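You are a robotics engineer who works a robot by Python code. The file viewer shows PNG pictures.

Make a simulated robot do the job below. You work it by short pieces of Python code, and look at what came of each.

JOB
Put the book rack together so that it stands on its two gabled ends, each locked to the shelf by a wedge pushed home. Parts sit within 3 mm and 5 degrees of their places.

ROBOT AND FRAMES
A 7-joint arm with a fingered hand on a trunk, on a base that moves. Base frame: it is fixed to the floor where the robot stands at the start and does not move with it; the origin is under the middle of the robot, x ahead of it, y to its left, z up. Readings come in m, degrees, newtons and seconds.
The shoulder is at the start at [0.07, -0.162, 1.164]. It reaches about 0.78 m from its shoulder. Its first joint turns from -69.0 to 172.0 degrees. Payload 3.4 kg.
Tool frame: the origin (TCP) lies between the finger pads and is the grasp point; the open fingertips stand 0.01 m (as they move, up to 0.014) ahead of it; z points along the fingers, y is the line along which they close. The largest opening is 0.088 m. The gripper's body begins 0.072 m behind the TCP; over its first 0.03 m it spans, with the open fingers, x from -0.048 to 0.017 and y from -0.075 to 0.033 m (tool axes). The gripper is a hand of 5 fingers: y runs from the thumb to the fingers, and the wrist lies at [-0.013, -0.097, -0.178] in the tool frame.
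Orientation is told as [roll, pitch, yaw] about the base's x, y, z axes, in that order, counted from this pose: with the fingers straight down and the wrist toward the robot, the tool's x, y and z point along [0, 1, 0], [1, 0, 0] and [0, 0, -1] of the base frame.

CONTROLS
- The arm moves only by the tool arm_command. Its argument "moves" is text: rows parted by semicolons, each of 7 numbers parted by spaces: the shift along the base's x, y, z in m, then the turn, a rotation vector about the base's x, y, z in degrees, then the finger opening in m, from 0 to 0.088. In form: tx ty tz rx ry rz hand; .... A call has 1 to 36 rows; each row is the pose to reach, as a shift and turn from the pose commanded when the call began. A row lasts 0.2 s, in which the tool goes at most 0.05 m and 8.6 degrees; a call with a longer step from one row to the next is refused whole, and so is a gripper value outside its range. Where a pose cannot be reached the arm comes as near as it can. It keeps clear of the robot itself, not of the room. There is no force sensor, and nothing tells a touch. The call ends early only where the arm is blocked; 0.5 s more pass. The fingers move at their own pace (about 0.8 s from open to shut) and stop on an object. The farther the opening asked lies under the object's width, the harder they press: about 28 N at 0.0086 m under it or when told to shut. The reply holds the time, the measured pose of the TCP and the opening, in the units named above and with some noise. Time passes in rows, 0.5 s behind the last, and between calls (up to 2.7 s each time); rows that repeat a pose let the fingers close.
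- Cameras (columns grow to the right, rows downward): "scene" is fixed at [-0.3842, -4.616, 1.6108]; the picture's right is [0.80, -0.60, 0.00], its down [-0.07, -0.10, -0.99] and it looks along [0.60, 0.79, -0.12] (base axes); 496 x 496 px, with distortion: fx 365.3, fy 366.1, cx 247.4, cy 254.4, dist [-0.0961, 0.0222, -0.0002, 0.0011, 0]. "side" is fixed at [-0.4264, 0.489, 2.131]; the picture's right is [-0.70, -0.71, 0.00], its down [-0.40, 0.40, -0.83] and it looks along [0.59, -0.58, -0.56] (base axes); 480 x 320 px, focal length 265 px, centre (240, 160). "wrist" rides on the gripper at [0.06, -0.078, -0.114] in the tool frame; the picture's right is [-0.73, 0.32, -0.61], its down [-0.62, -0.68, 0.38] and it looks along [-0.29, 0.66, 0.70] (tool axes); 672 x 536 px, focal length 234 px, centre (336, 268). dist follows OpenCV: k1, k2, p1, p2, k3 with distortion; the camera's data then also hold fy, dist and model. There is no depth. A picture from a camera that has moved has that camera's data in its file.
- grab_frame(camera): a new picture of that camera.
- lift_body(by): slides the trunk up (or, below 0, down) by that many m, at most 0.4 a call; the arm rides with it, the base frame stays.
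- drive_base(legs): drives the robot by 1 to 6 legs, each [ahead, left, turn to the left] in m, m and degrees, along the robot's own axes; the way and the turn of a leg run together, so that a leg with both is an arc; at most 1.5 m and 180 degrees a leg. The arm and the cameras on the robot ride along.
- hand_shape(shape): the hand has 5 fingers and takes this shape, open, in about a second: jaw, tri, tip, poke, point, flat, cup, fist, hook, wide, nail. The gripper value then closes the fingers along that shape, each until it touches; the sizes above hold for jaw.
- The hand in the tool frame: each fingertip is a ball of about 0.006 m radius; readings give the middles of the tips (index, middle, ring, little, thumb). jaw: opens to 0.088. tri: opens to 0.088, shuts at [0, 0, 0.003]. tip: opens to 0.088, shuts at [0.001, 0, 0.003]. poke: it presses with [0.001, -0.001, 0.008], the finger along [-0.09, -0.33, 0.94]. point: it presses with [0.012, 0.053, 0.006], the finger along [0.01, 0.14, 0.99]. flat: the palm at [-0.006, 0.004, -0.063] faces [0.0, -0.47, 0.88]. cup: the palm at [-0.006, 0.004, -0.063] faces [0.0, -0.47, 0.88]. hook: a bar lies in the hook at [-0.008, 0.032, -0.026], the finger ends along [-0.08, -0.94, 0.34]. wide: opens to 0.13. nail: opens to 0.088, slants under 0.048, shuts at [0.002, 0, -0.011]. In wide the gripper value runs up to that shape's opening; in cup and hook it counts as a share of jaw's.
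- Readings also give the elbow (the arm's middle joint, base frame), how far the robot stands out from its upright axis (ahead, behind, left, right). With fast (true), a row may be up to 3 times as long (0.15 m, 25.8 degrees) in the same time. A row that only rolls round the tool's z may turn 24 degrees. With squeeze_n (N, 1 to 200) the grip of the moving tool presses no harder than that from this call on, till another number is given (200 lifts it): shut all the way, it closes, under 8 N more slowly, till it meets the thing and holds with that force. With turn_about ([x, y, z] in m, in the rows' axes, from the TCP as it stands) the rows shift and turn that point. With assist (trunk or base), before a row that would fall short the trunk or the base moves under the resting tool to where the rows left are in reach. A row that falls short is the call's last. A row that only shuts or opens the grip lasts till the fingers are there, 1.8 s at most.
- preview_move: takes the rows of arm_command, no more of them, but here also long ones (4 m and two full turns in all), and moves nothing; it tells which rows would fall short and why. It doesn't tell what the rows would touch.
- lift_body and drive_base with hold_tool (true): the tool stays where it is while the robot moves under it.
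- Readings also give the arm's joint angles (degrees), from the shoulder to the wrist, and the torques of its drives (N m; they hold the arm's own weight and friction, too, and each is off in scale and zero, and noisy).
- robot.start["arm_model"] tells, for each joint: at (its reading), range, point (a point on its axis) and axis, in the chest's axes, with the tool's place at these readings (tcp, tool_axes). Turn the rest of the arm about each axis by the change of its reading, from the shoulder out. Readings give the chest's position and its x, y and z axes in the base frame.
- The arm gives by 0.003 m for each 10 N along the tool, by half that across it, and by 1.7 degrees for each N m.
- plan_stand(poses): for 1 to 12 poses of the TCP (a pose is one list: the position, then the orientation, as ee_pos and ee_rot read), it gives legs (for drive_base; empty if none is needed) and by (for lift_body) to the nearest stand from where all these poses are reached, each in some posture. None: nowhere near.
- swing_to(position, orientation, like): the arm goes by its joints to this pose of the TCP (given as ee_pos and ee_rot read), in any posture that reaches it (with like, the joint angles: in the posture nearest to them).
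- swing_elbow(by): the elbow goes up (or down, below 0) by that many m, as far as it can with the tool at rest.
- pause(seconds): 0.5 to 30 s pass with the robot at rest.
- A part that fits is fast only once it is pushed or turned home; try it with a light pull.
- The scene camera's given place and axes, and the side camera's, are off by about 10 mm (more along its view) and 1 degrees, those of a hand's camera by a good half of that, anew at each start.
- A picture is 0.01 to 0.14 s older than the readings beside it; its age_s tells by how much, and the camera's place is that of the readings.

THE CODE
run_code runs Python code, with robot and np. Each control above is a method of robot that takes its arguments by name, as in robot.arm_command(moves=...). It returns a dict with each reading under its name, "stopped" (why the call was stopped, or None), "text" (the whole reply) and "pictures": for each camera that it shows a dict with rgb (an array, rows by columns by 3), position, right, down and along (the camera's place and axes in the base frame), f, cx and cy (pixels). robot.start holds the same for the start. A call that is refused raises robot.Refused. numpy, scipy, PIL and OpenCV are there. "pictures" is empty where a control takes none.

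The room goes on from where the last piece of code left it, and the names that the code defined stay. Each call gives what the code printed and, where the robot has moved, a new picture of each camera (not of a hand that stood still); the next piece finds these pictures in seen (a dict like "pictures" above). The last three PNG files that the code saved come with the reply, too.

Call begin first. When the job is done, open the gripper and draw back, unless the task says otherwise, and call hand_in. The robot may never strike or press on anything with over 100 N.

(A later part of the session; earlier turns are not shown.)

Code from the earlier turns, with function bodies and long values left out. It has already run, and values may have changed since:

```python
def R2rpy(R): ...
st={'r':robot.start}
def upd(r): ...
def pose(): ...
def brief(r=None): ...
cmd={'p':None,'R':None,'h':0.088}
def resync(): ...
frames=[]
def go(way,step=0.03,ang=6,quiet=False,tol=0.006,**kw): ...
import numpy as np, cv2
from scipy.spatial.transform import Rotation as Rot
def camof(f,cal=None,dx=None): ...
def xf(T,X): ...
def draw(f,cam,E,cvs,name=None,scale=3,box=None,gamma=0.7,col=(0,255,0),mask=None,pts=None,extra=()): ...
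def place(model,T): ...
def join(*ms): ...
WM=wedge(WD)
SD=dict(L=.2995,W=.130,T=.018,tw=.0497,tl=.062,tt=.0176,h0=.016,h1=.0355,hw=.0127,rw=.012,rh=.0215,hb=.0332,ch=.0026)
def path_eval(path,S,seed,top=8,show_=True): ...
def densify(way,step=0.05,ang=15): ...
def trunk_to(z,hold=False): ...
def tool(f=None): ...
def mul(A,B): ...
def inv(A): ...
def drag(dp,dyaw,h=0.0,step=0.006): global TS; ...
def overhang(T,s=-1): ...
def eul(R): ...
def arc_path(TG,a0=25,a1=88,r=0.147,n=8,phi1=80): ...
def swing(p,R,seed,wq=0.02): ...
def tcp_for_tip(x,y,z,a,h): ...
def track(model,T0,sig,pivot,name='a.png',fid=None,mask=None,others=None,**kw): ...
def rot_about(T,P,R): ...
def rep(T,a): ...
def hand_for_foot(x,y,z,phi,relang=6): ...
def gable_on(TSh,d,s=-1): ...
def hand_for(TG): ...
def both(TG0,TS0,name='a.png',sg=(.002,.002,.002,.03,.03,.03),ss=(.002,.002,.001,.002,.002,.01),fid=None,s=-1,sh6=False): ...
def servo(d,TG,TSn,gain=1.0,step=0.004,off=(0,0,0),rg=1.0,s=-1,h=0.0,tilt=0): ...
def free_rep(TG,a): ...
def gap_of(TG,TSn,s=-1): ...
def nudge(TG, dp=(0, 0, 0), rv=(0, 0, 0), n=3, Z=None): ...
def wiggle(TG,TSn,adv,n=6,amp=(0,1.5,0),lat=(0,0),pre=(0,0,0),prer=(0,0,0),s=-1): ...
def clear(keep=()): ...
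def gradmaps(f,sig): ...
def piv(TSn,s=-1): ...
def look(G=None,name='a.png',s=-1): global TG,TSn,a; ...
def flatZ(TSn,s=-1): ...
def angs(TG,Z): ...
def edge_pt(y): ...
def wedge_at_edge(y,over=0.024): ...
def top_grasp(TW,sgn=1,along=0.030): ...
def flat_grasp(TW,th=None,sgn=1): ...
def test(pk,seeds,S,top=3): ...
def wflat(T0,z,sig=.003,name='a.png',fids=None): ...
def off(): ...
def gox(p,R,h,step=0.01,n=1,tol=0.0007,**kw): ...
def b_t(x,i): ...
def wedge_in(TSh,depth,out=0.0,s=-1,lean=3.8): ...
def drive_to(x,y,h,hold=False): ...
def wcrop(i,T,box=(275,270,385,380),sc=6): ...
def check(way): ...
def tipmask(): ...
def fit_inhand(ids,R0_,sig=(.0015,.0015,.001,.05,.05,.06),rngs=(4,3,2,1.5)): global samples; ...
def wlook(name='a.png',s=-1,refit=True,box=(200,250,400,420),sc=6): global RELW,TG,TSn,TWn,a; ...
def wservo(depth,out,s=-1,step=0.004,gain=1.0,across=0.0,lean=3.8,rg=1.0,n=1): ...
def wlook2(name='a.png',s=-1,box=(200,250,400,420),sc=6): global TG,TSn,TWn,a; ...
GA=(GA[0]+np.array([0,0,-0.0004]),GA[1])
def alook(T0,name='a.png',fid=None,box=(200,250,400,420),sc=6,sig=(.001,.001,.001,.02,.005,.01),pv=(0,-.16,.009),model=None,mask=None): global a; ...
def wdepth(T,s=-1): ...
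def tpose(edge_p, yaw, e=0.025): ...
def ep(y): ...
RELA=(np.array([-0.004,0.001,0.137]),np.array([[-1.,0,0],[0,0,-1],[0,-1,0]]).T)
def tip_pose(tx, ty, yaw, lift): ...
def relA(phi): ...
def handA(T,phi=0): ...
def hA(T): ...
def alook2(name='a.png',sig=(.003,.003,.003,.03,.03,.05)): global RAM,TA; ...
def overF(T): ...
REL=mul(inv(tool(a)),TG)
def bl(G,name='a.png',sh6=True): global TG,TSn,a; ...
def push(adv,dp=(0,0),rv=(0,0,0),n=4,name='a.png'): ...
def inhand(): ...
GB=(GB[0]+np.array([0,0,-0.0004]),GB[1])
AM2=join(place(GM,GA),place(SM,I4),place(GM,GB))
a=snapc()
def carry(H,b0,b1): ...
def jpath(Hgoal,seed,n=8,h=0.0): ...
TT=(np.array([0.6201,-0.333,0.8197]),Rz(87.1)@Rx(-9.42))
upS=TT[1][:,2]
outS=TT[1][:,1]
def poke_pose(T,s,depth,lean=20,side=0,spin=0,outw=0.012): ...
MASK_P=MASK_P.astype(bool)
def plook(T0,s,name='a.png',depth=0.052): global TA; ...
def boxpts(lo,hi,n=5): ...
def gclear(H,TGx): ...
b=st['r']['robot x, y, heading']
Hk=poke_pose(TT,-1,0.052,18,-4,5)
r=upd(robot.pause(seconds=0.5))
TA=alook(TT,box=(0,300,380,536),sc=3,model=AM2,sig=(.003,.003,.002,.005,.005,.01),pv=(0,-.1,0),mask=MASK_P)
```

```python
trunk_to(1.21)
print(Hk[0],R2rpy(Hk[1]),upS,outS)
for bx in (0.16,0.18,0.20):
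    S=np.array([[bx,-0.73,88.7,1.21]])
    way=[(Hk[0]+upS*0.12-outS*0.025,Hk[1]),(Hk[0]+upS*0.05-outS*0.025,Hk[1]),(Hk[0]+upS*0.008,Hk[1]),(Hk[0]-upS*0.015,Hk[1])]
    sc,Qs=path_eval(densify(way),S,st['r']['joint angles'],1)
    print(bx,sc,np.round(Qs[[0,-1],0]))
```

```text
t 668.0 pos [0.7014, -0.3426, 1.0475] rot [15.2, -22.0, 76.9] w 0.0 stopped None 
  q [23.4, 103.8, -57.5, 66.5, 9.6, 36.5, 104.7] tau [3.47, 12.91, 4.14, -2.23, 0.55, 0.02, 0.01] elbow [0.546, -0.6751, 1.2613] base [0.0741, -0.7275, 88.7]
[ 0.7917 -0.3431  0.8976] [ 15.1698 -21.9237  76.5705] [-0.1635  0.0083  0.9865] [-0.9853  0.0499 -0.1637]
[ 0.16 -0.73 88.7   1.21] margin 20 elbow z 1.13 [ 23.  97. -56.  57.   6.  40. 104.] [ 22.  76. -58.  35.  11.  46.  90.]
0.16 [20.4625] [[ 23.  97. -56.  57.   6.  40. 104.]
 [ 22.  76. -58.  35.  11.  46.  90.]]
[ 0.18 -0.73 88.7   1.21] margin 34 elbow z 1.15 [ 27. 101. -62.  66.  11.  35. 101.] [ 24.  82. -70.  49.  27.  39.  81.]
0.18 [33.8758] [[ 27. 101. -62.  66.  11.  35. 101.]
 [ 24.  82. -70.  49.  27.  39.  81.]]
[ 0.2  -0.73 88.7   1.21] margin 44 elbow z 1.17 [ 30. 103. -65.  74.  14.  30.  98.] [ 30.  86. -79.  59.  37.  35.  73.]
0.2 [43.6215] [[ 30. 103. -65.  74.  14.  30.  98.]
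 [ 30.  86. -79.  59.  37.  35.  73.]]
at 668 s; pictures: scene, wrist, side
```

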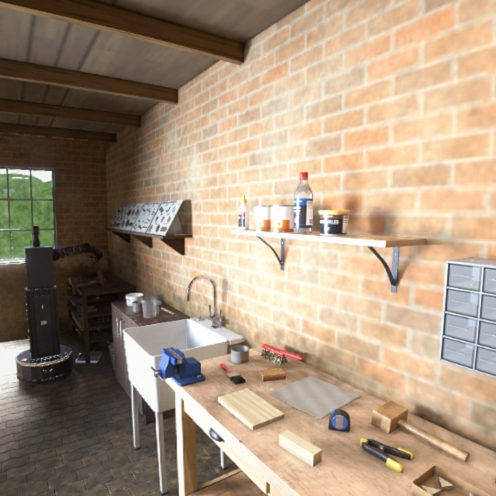

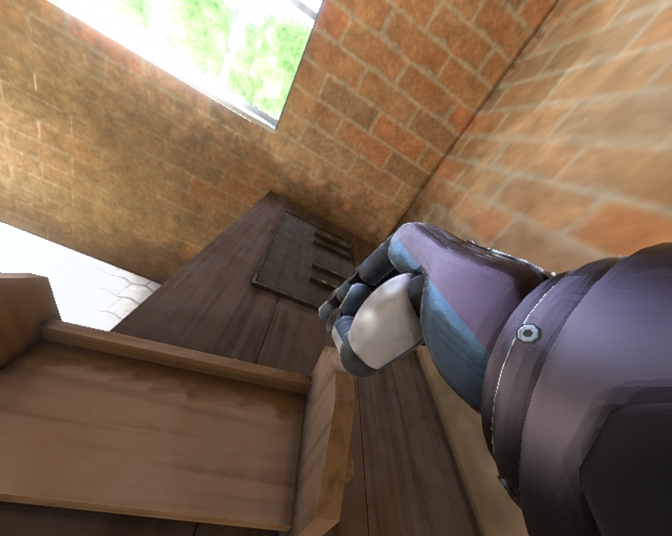

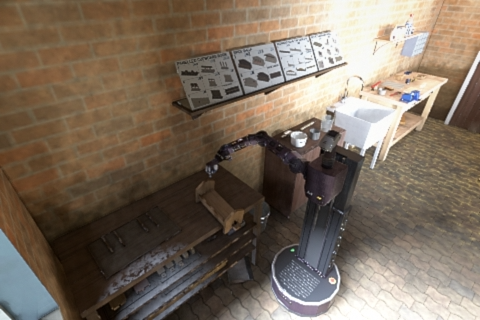

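```python
drive_to(0.18,-0.735,88.7)
way=[(Hk[0]+upS*0.13-outS*0.03,Hk[1],0.0),(Hk[0]+upS*0.06-outS*0.025,Hk[1],0.0)]
print(way[0][0],way[1][0])
check(way)
```

```text
t 669.7 pos [0.8066, -0.3503, 1.0461] rot [15.4, -22.0, 76.8] w 0.0 stopped None 
  q [23.2, 103.7, -57.4, 66.3, 9.5, 36.6, 104.8] tau [3.48, 13.87, 4.1, -1.79, 0.57, -0.05, 0.01] elbow [0.6512, -0.6804, 1.2626] base [0.1802, -0.7344, 88.7]
[ 0.8    -0.3435  1.0307] [ 0.8065 -0.3439  0.9609]
[ 0.18 -0.73 88.7   1.21] margin 41 elbow z 1.20 [ 24. 102. -57.  63.   7.  38. 106.] [ 27.  91. -65.  56.  14.  38.  94.]
[[ 24. 102. -57.  63.   7.  38. 106.]
 [ 25. 101. -58.  65.   8.  35. 104.]
 [ 27.  96. -62.  61.  11.  36.  99.]
 [ 27.  91. -65.  56.  14.  38.  94.]]
every row is in reach
at 670 s; pictures: scene, wrist, side
```

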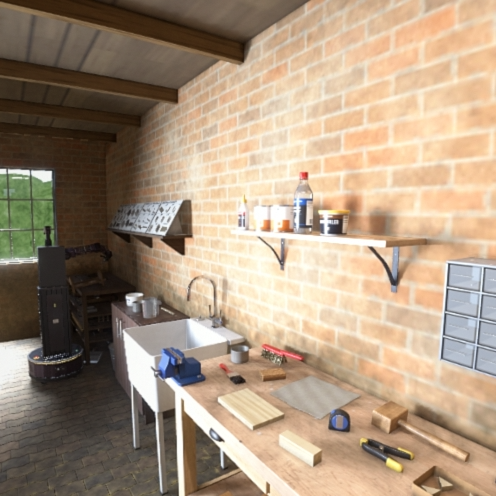

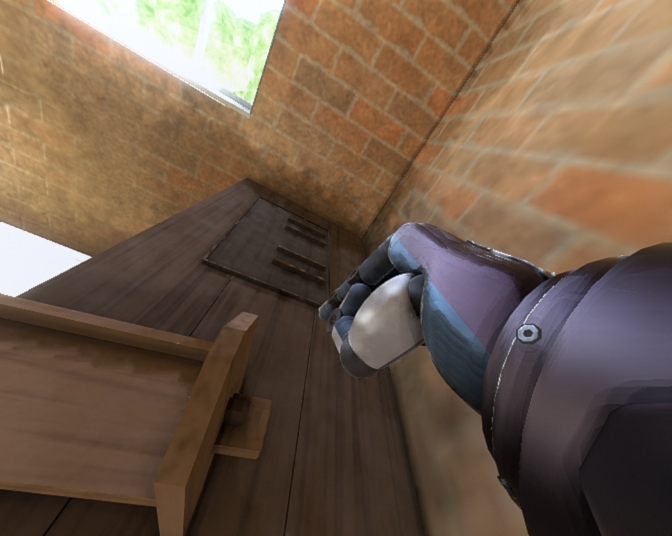

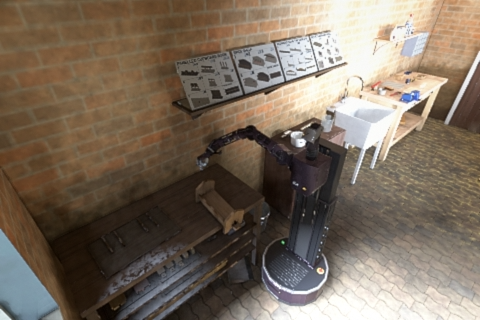

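```python
go(way,step=0.02)
plook(TT,-1,'a.png')
m=join(place(AM2,TA),place(WM,wedge_in(TA,0.052,s=-1)));draw(frames[a],camof(frames[a]),m[0],m[1],'b.png',box=(100,220,420,536),scale=3,gamma=0.55)
```

```text
pos [0.8072, -0.3451, 0.9606] rot [15.0, -21.7, 76.5] w 0.0 err mm [ 0.7 -1.2 -0.3] deg [-0.3 -0.1 -0.1] q [24.5, 93.3, -63.7, 59.5, 16.8, 35.5, 92.6] tau [4.13, 12.76, 4.02, -2.14, 0.5, 0.05, 0.04]
assembly [ 0.6186 -0.3324  0.8194] [-9.71 -0.17 87.12] px 0.16 n 569
   ball: across -2.5 | from gable face 40.3 | over tenon 87.74 | tip in tool [0.0015, -0.0006, 0.0027] | lag up -0.4 tau [4.13, 12.76, 4.02, -2.14, 0.5, 0.05, 0.04]
at 672 s; pictures: scene, wrist, side, a.png, b.png
```

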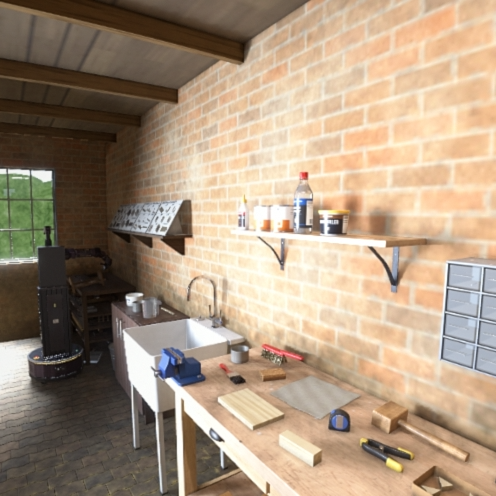

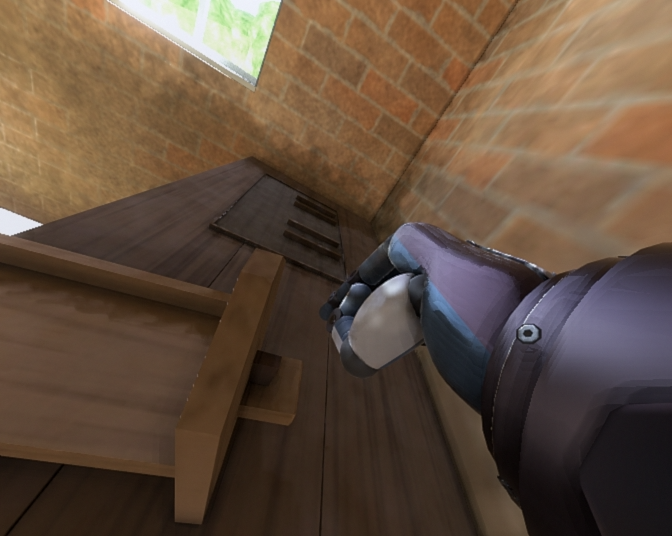

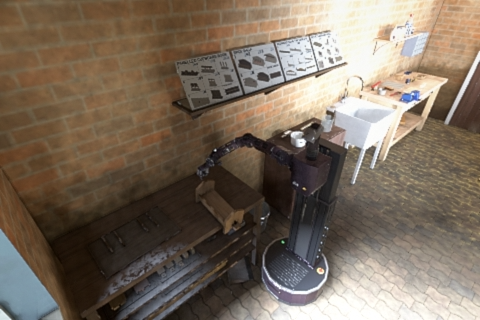

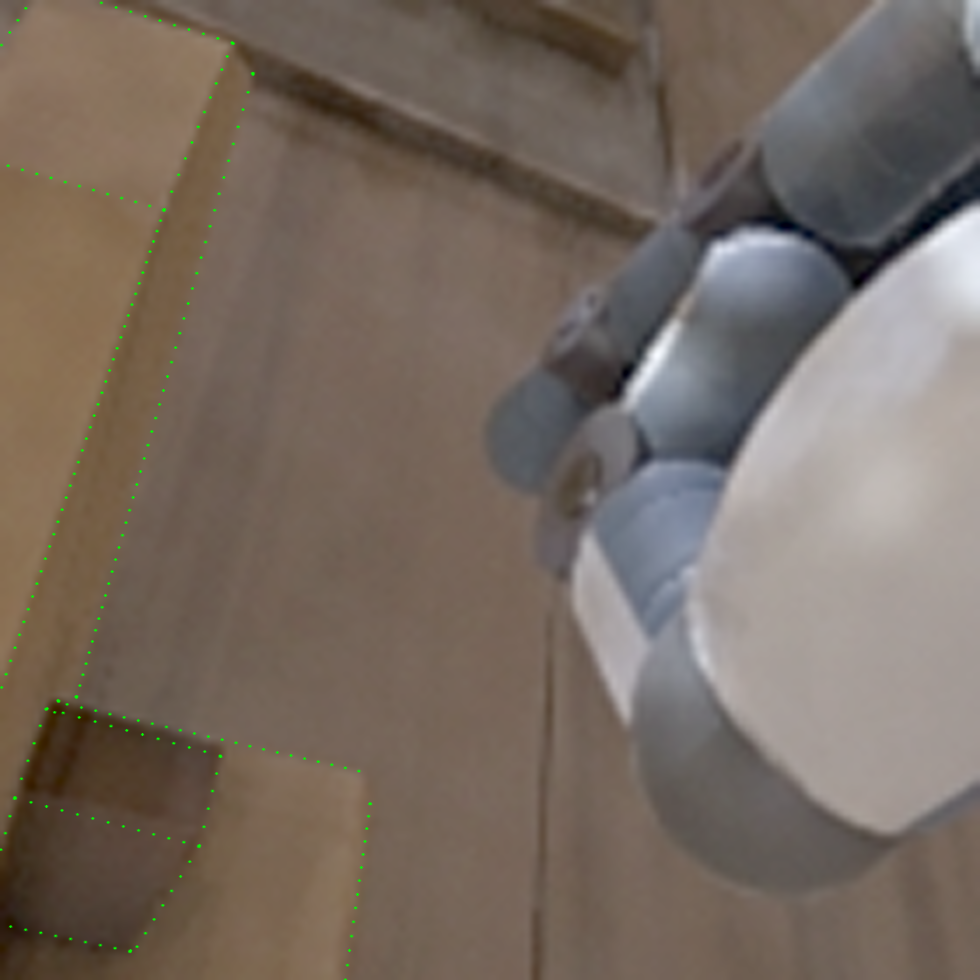

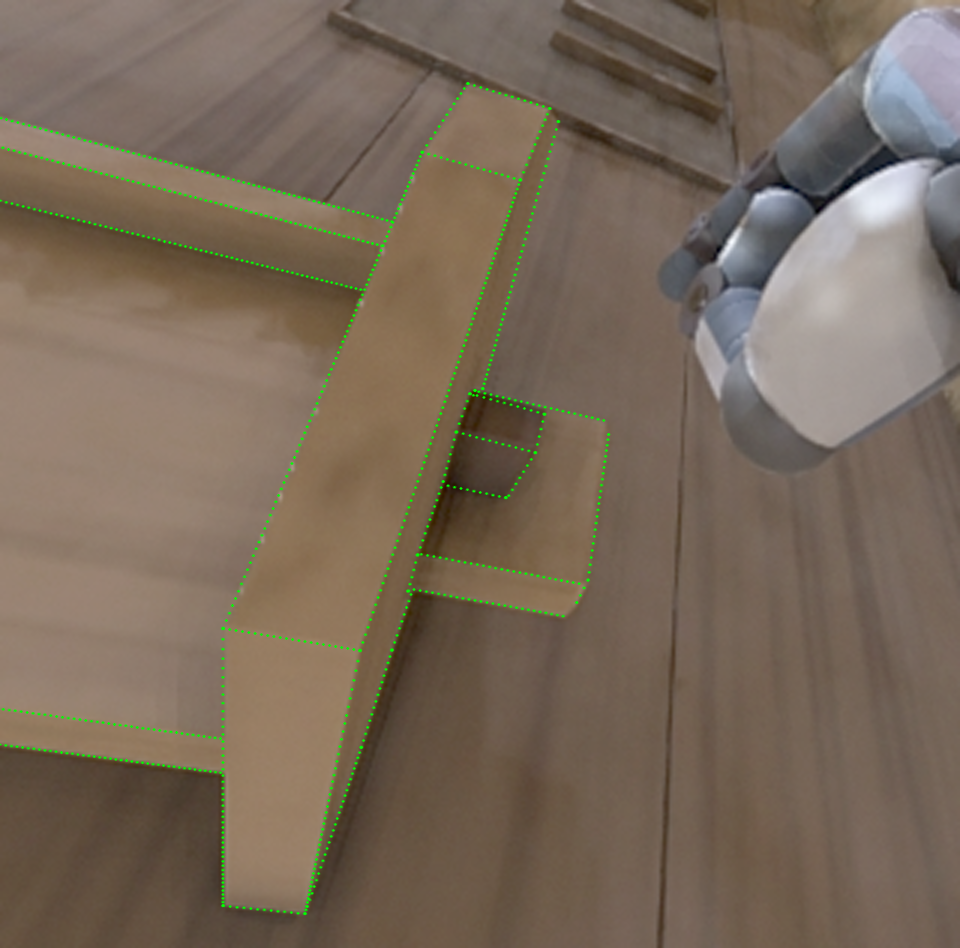

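```python
T1=TA;acS=T1[1][:,0];upS=T1[1][:,2];outS=T1[1][:,1]
def ballS(T):
    r=st['r'];return xf(mul(inv(T),pose()),np.array(r['fingertips'][0]))
def ball_to(T,s,ac,face,over):
    b=xf(mul(inv(T),tool(a)),np.array(st['r']['fingertips'][0]));t=np.array([ac,s*(SD['L']/2+.018+face),.0178+over])
    return cmd['p']+T[1]@(t-b)
p1=ball_to(T1,-1,0,0.020,0.050);p2=ball_to(T1,-1,0,0.013,0.039)
go([(p1,cmd['R'],0.0),(p2,cmd['R'],0.0)],step=0.008)
plook(T1,-1,'a.png')
```

```text
pos [0.7896, -0.3411, 0.9088] rot [15.0, -21.7, 76.5] w 0.0 err mm [ 1.6 -0.8  0.6] deg [-0.3 -0.1 -0.1] q [21.9, 88.2, -65.9, 59.5, 26.9, 33.2, 81.0] tau [3.46, 12.98, 3.61, -1.31, 0.48, 0.18, 0.0]
assembly [ 0.6193 -0.3323  0.8205] [-9.67 -0.23 87.08] px 0.15 n 701
   ball: across 0.9 | from gable face 12.6 | over tenon 38.82 | tip in tool [0.0015, -0.0006, 0.0027] | lag up 0.3 tau [3.46, 12.98, 3.61, -1.31, 0.48, 0.18, 0.0]
at 674 s; pictures: scene, wrist, side, a.png
```

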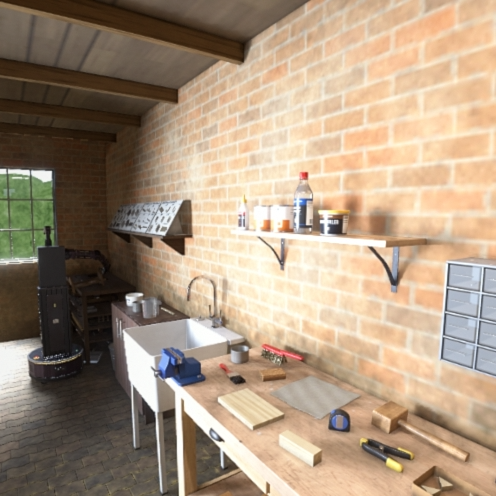

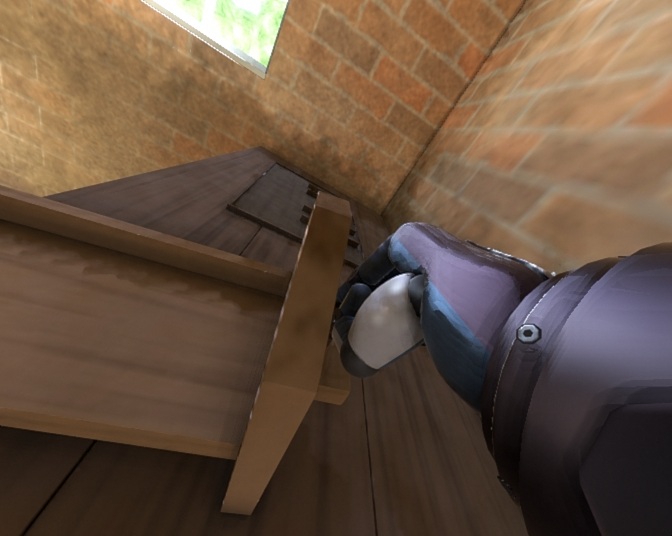

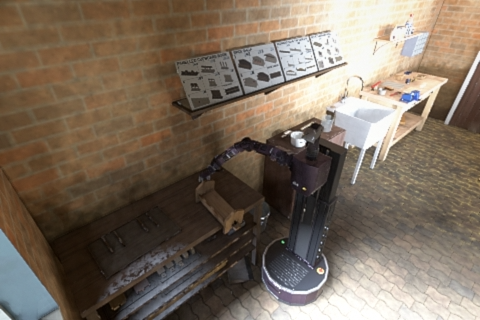

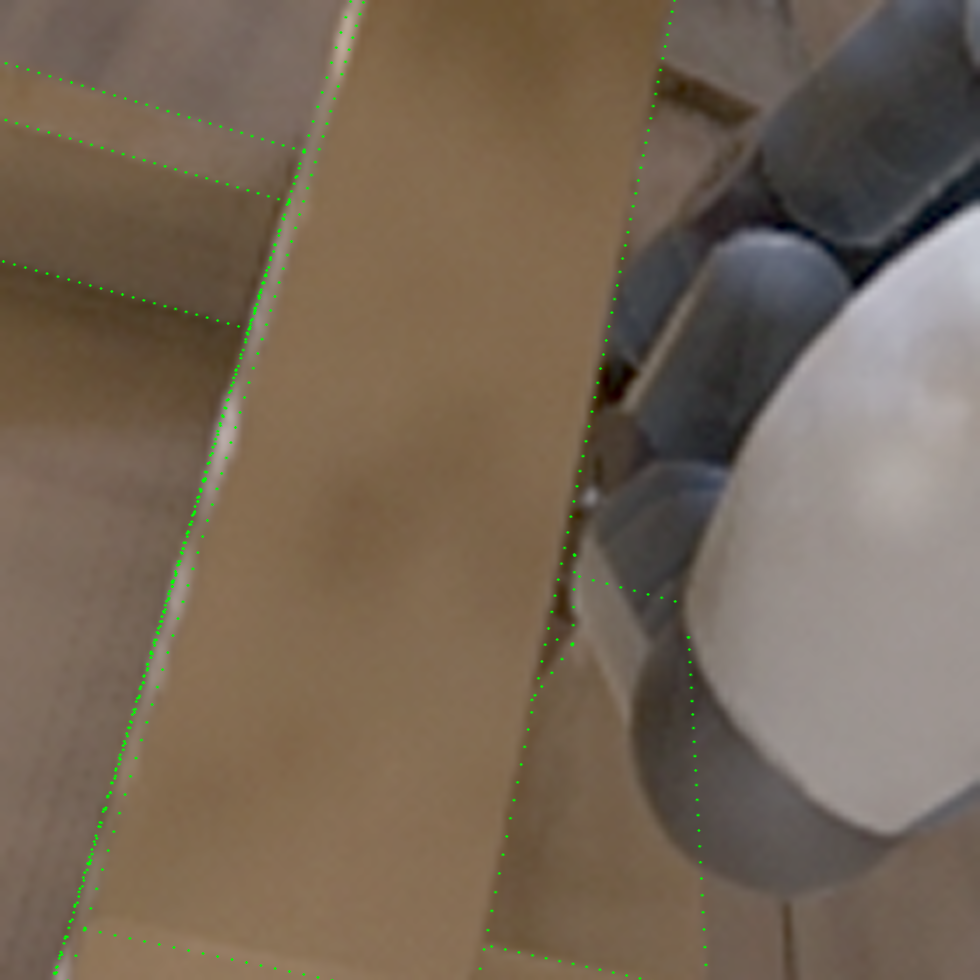

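```python
T1=TA
go([(cmd['p']-upS*0.007-acS*0.0008+outS*0.0007,cmd['R'],0.0)],step=0.004,quiet=True);plook(T1,-1,None)
for k in range(5):
    go([(cmd['p']-upS*0.002,cmd['R'],0.0,2)],step=0.002,quiet=True);plook(T1,-1,None)
    print('   rot',st['r']['ee_rot'])
```

```text
assembly [ 0.6185 -0.3318  0.8205] [-9.66 -0.17 87.13] px 0.13 n 632
   ball: across 0.9 | from gable face 11.3 | over tenon 32.30 | tip in tool [0.0015, -0.0006, 0.0027] | lag up 0.4 tau [3.59, 13.23, 3.74, -1.71, 0.49, 0.27, 0.01]
assembly [ 0.6193 -0.332   0.8188] [-9.63 -0.24 87.12] px 0.14 n 638
   ball: across 0.2 | from gable face 12.2 | over tenon 30.88 | tip in tool [0.0015, -0.0006, 0.0027] | lag up -0.4 tau [3.58, 12.8, 3.67, -1.99, 0.36, 0.34, 0.04]
   rot [15.0, -21.7, 76.5]
assembly [ 0.6184 -0.3325  0.8201] [-9.61 -0.28 87.12] px 0.12 n 634
   ball: across 2.0 | from gable face 11.6 | over tenon 29.95 | tip in tool [0.0022, 0.0011, 0.0036] | lag up 1.7 tau [2.67, 11.79, 2.8, -1.69, 0.14, 0.11, -0.03]
   rot [15.0, -21.8, 76.5]
assembly [ 0.6187 -0.333   0.8191] [-9.52 -0.2  87.11] px 0.13 n 630
   ball: across 2.0 | from gable face 11.2 | over tenon 29.49 | tip in tool [0.0022, 0.0011, 0.0036] | lag up 3.1 tau [1.88, 11.69, 2.07, -2.43, 0.01, -0.34, -0.09]
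   rot [15.2, -22.0, 76.5]
assembly [ 0.6191 -0.3317  0.8198] [-9.38 -0.24 87.12] px 0.13 n 623
   ball: across 2.5 | from gable face 11.3 | over tenon 30.40 | tip in tool [0.0025, 0.0016, 0.0031] | lag up 5.2 tau [1.24, 10.09, 0.58, -1.29, -0.5, -0.52, -0.12]
   rot [15.3, -22.2, 76.4]
assembly [ 0.619  -0.3324  0.8195] [-9.47 -0.1  87.17] px 0.14 n 630
   ball: across 1.3 | from gable face 11.6 | over tenon 30.00 | tip in tool [0.0023, 0.0005, 0.0017] | lag up 5.4 tau [-0.04, 9.37, -0.72, -1.73, -0.93, -0.96, -0.16]
   rot [15.2, -22.3, 76.5]
at 679 s; pictures: scene, wrist, side
```

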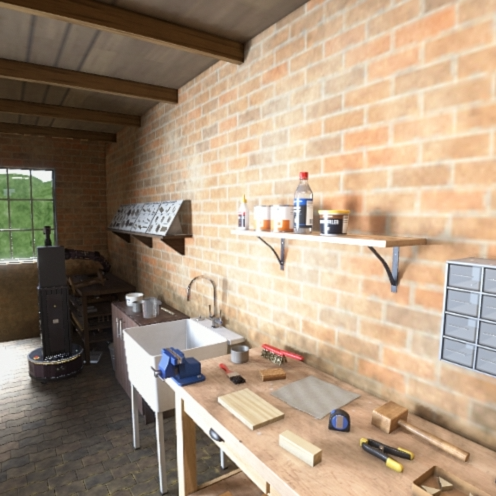

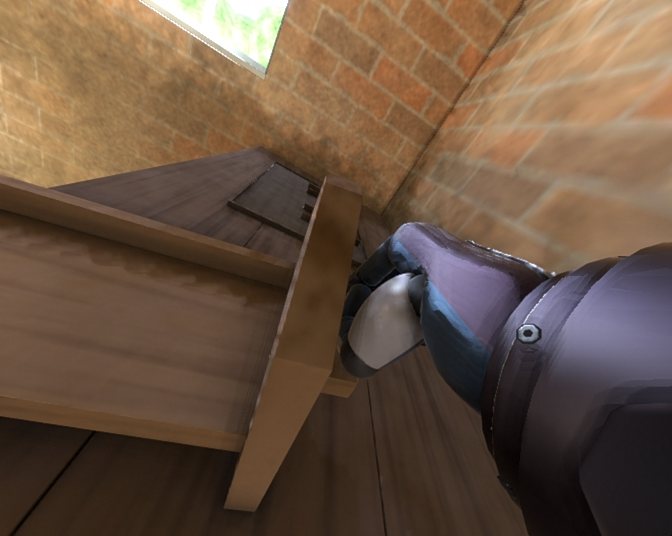

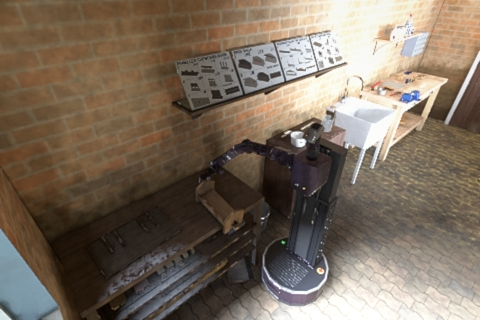

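```python
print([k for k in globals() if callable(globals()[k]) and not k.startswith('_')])
print(robot.start['arm_model'])
```

```text
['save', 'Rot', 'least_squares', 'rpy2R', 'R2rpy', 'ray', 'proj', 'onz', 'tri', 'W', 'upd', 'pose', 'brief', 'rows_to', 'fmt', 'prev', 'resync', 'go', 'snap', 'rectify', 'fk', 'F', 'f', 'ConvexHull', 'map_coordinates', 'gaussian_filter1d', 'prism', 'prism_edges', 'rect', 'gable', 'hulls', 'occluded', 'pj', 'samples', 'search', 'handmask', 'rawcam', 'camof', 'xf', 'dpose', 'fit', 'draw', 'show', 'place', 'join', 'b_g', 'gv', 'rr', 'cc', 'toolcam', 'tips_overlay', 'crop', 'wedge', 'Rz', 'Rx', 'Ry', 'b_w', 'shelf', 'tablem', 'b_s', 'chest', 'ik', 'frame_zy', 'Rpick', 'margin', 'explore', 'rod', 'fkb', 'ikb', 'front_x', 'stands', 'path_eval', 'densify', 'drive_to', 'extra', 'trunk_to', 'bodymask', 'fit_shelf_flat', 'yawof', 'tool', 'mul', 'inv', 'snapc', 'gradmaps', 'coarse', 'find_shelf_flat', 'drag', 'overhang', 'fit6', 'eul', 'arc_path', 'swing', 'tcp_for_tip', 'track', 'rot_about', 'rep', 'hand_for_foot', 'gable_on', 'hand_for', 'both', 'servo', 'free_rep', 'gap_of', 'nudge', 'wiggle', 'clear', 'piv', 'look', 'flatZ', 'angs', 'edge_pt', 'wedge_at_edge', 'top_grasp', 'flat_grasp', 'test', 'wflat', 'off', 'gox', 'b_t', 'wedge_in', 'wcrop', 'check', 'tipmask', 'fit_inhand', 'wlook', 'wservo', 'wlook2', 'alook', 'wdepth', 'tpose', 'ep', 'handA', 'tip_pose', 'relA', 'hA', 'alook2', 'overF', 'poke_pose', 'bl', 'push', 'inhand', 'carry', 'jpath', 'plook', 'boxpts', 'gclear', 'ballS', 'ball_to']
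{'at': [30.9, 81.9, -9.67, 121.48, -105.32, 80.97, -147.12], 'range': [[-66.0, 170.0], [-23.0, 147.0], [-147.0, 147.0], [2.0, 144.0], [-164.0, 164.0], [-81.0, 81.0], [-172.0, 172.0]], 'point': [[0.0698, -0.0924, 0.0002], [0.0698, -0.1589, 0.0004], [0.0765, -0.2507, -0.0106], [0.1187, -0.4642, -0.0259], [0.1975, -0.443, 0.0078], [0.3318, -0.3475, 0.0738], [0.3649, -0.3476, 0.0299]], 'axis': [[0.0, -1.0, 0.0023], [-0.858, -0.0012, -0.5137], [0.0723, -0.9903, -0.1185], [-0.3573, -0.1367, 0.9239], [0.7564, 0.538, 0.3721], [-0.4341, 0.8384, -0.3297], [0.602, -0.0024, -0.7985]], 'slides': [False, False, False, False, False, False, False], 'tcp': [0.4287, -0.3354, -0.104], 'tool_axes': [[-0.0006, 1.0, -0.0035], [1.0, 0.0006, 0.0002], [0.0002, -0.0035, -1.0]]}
at 679 s; pictures: none, as the robot has not moved
```

```python
AMD=robot.start['arm_model']
def jac(r):
    q=np.array(r['joint angles'])-np.array(AMD['at']);C=np.array(r['chest axes']).T;c=np.array(r['chest position'])
    Rr=np.eye(3);t=np.zeros(3);P=[];A_=[]
    for i in range(7):
        p=Rr@np.array(AMD['point'][i])+t;ax=Rr@np.array(AMD['axis'][i]);ax/=np.linalg.norm(ax)
        P.append(C@p+c);A_.append(C@ax)
        Q_=Rot.from_rotvec(ax*np.radians(q[i])).as_matrix();Rr=Q_@Rr;t=Q_@(t-p)+p
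    tcp=C@(Rr@np.array(AMD['tcp'])+t)+c
    return np.array([np.cross(A_[i],tcp-P[i]) for i in range(7)]),tcp
def force(r,tau0):
    J,tcp=jac(r);w=1/np.array([.4,.4,.3,.3,.1,.1,.05])
    return -np.linalg.lstsq(J*w[:,None],(np.array(r['joint torques'])-tau0)*w,rcond=None)[0]
tau0=np.array([3.55,13.0,3.68,-1.7,0.45,0.27,0.02])
print(jac(st['r'])[1],st['r']['ee_pos'],force(st['r'],tau0))
for k in range(3):
    go([(cmd['p']-upS*0.002,cmd['R'],0.0,2)],step=0.002,quiet=True);plook(T1,-1,None)
    Ff=force(st['r'],tau0);print('   F',np.round(Ff,1),'along wedge %.1f'%(Ff@upS))
    if Ff@upS>35: break
```

```text
[ 0.788  -0.3421  0.8999] [0.79, -0.3409, 0.8968] [-1.2919  2.3413 11.0856]
assembly [ 0.6189 -0.3323  0.8196] [-9.38 -0.17 87.18] px 0.14 n 639
   ball: across 1.7 | from gable face 11.8 | over tenon 29.80 | tip in tool [0.0023, 0.0005, 0.0017] | lag up 7.1 tau [-0.84, 9.53, -1.49, -2.12, -1.01, -1.37, -0.27]
   F [-2.8  2.9 12.7] along wedge 13.0
assembly [ 0.6193 -0.3325  0.819 ] [-9.43 -0.15 87.12] px 0.13 n 630
   ball: across 1.7 | from gable face 11.8 | over tenon 29.80 | tip in tool [0.0023, 0.0005, 0.0017] | lag up 9.1 tau [-1.96, 8.22, -1.96, -1.96, -1.29, -1.34, -0.28]
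   F [-1.9  3.3 14.6] along wedge 14.7
assembly [ 0.6188 -0.3327  0.8194] [-9.47 -0.23 87.06] px 0.13 n 631
   ball: across 1.8 | from gable face 11.8 | over tenon 29.74 | tip in tool [0.0023, 0.0005, 0.0017] | lag up 10.9 tau [-2.27, 7.24, -2.83, -2.17, -1.57, -1.74, -0.32]
   F [-3.   2.5 17.6] along wedge 17.9
at 680 s; pictures: scene, wrist, side
```

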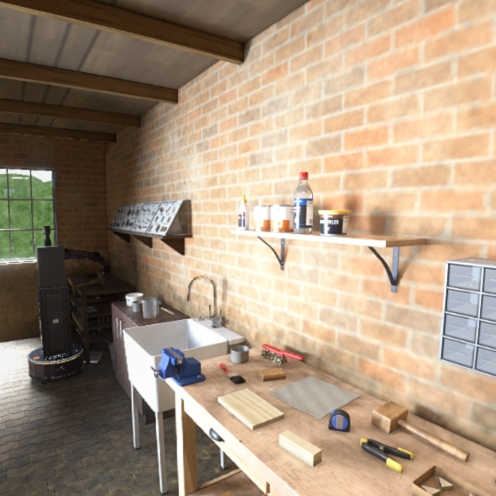

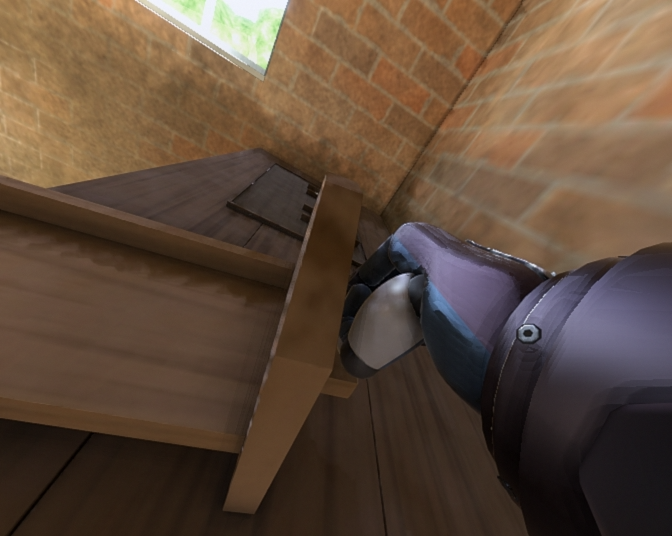

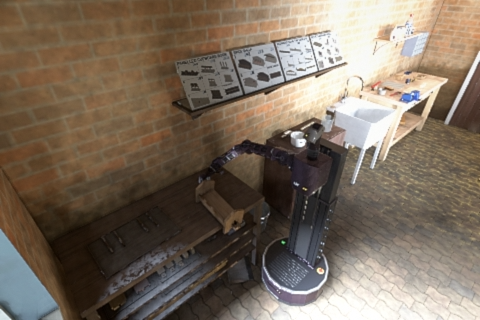

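```python
for k in range(4):
    go([(cmd['p']-upS*0.002,cmd['R'],0.0,2)],step=0.002,quiet=True);plook(T1,-1,None)
    Ff=force(st['r'],tau0);print('   F',np.round(Ff,1),'along wedge %.1f'%(Ff@upS))
    if Ff@upS>30 or eul(TA[1])[0]<-10.0 or st['r']['bad']: break
```

```text
assembly [ 0.6199 -0.3319  0.8198] [-9.45 -0.19 86.99] px 0.14 n 637
   ball: across 0.8 | from gable face 11.8 | over tenon 28.72 | tip in tool [0.0019, -0.0008, 0.0021] | lag up 13.1 tau [-3.35, 5.88, -3.5, -1.8, -1.87, -2.14, -0.45]
   F [-3.8  1.1 21.6] along wedge 21.9
assembly [ 0.6191 -0.3322  0.8201] [-9.35 -0.24 87.17] px 0.15 n 632
   ball: across 1.3 | from gable face 10.7 | over tenon 28.09 | tip in tool [0.0025, 0.0001, 0.0034] | lag up 15.3 tau [-4.64, 5.5, -4.38, -1.56, -1.97, -2.59, -0.51]
   F [-4.8  1.1 24.1] along wedge 24.6
assembly [ 0.6203 -0.3325  0.8194] [-9.37 -0.28 87.11] px 0.16 n 626
   ball: across 1.4 | from gable face 11.0 | over tenon 28.80 | tip in tool [0.0023, 0.0018, 0.003] | lag up 16.3 tau [-4.77, 4.05, -4.7, -1.6, -2.13, -3.05, -0.55]
   F [-6.2 -1.8 27.7] along wedge 28.3
!! stopped None [] {}
pos [0.791, -0.3439, 0.8957] rot [15.3, -23.3, 76.4] w 0.0 err mm [-1.5 -2.7 18.2] deg [ 1.4 -0.2 -0.1] q [21.5, 83.5, -65.5, 52.1, 26.6, 37.3, 80.5] tau [-5.15, 2.83, -5.4, -1.69, -2.31, -3.46, -0.59]
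assembly [ 0.6197 -0.333   0.8199] [-9.41 -0.17 87.12] px 0.14 n 626
   ball: across 0.7 | from gable face 10.8 | over tenon 28.60 | tip in tool [0.0023, 0.0018, 0.003] | lag up 0.0 tau [-5.15, 2.83, -5.4, -1.69, -2.31, -3.46, -0.59]
   F [-7.4 -3.4 30.9] along wedge 31.6
at 684 s; pictures: scene, wrist, side
```

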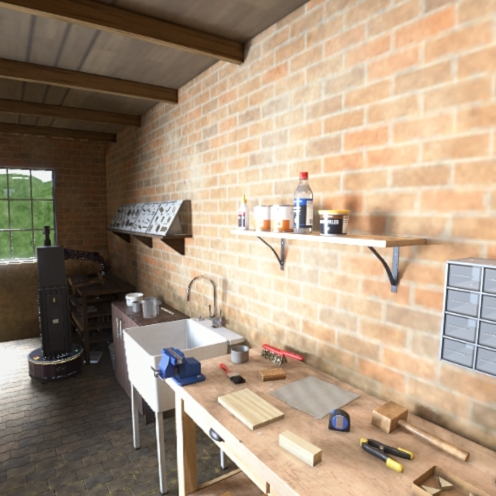

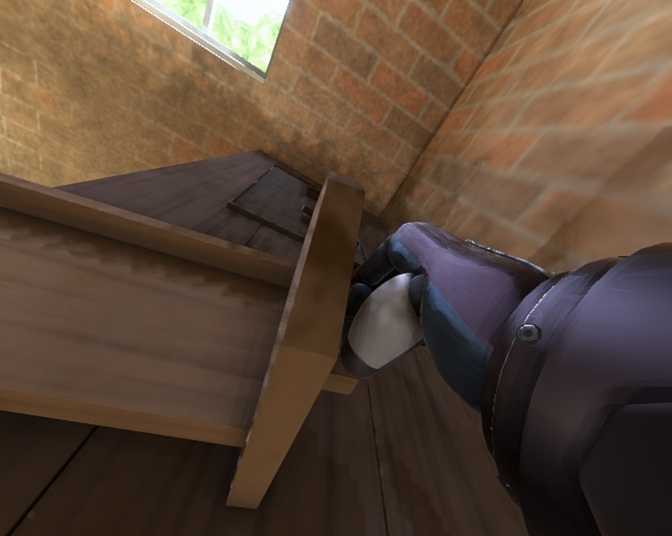

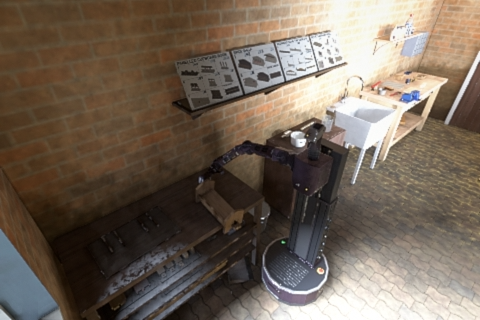

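```python
go([(cmd['p']+upS*0.030,cmd['R'],0.0)],step=0.005,tol=0.02);resync();plook(T1,-1,None)
go([(Hk[0]+upS*0.035-outS*0.012,Hk[1],0.0),(Hk[0]+upS*0.06-outS*0.025,Hk[1],0.0)],step=0.012)
plook(T1,-1,None)
m=join(place(AM2,TA),place(WM,wedge_in(TA,0.052,s=-1)));draw(frames[a],camof(frames[a]),m[0],m[1],'b.png',box=(225,330,315,435),scale=10,gamma=0.45)
print(a,len(frames))
```

```text
pos [0.7894, -0.3411, 0.9086] rot [15.1, -21.8, 76.5] w 0.0 err mm [  3.5   2.6 -16.7] deg [-1.5  0.2  0. ] q [21.1, 88.1, -65.4, 59.4, 27.5, 33.4, 80.6] tau [4.24, 12.87, 3.75, -1.94, 0.42, 0.31, 0.03]
assembly [ 0.619  -0.3319  0.8209] [-9.46 -0.06 87.12] px 0.12 n 632
   ball: across 1.1 | from gable face 11.9 | over tenon 40.10 | tip in tool [0.002, 0.0008, 0.0017] | lag up 0.0 tau [4.24, 12.87, 3.75, -1.94, 0.42, 0.31, 0.03]
pos [0.8057, -0.3445, 0.9597] rot [15.1, -21.8, 76.5] w 0.0 err mm [-0.5 -0.5 -1.2] deg [-0.1 -0.  -0.1] q [22.7, 93.4, -62.6, 60.3, 18.3, 35.1, 91.4] tau [4.12, 13.98, 4.08, -1.86, 0.54, 0.09, 0.07]
assembly [ 0.6189 -0.3317  0.8202] [-9.51 -0.06 87.1 ] px 0.12 n 578
   ball: across -1.0 | from gable face 37.0 | over tenon 88.30 | tip in tool [0.002, 0.0008, 0.0017] | lag up -1.1 tau [4.12, 13.98, 4.08, -1.86, 0.54, 0.09, 0.07]
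220 221
at 687 s; pictures: scene, wrist, side, b.png
```

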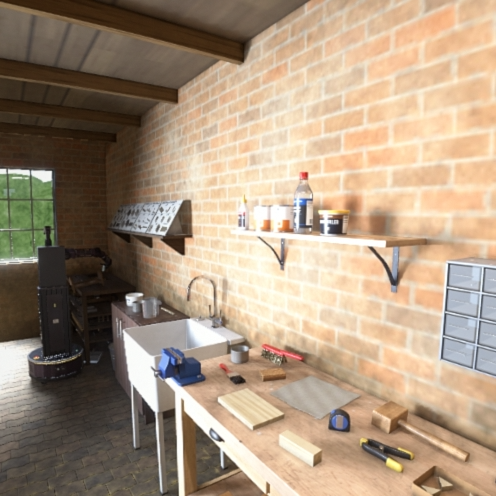

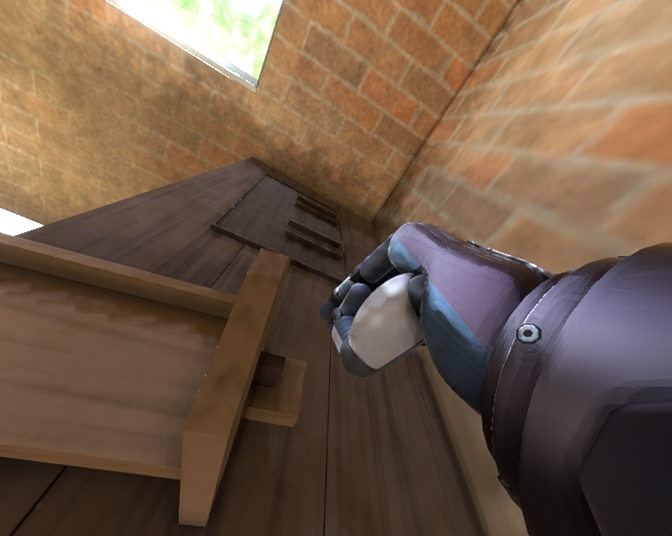

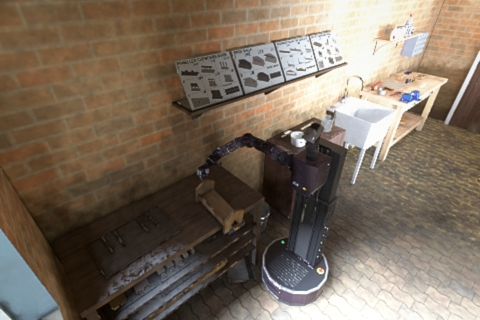

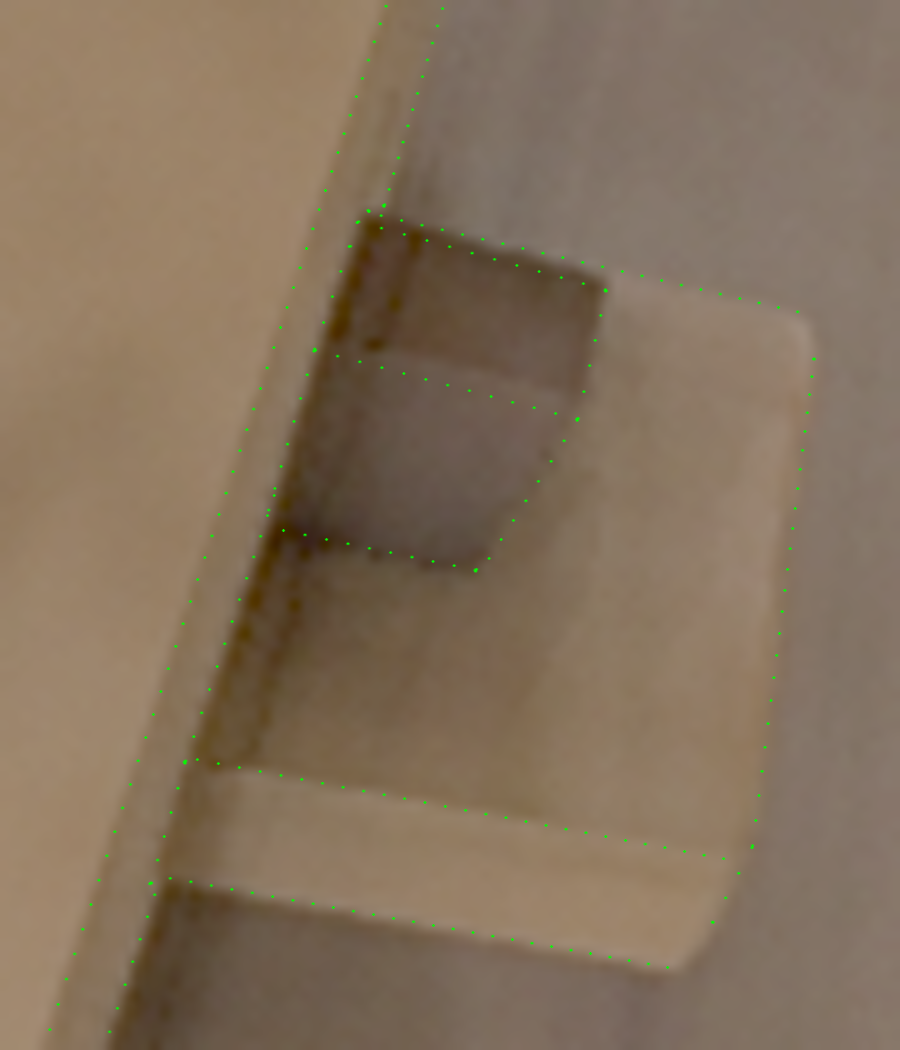

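```python
TT2=TA
go([(Hk[0]+upS*0.15-outS*0.035,Hk[1],0.0)],step=0.02)
print('RELA',RELA[0],eul(RELA[1]),'REL',REL[0],eul(REL[1]))
print('GB',GB,'GA',GA,SD)
```

```text
pos [0.7982, -0.3447, 1.0494] rot [15.1, -21.8, 76.5] w 0.0 err mm [-2.6 -0.7 -1.9] deg [-0.1 -0.  -0.1] q [19.8, 105.1, -54.8, 69.1, 11.7, 34.1, 104.1] tau [3.61, 13.96, 4.16, -1.66, 0.54, 0.06, 0.01]
RELA [-0.004  0.001  0.137] [ -90.    0. -180.] REL [-0.0048  0.0046  0.1377] [ -90.33    1.43 -173.38]
GB (array([ 0.    ,  0.1588, -0.0454]), array([[ 1.,  0.,  0.],
       [ 0.,  0., -1.],
       [ 0.,  1.,  0.]])) GA (array([ 0.    , -0.1588, -0.0454]), array([[-1.,  0.,  0.],
       [ 0.,  0.,  1.],
       [ 0.,  1.,  0.]])) {'L': 0.2995, 'W': 0.13, 'T': 0.018, 'tw': 0.0497, 'tl': 0.062, 'tt': 0.0176, 'h0': 0.016, 'h1': 0.0355, 'hw': 0.0127, 'rw': 0.012, 'rh': 0.0215, 'hb': 0.0332, 'ch': 0.0026}
at 689 s; pictures: scene, wrist, side
```

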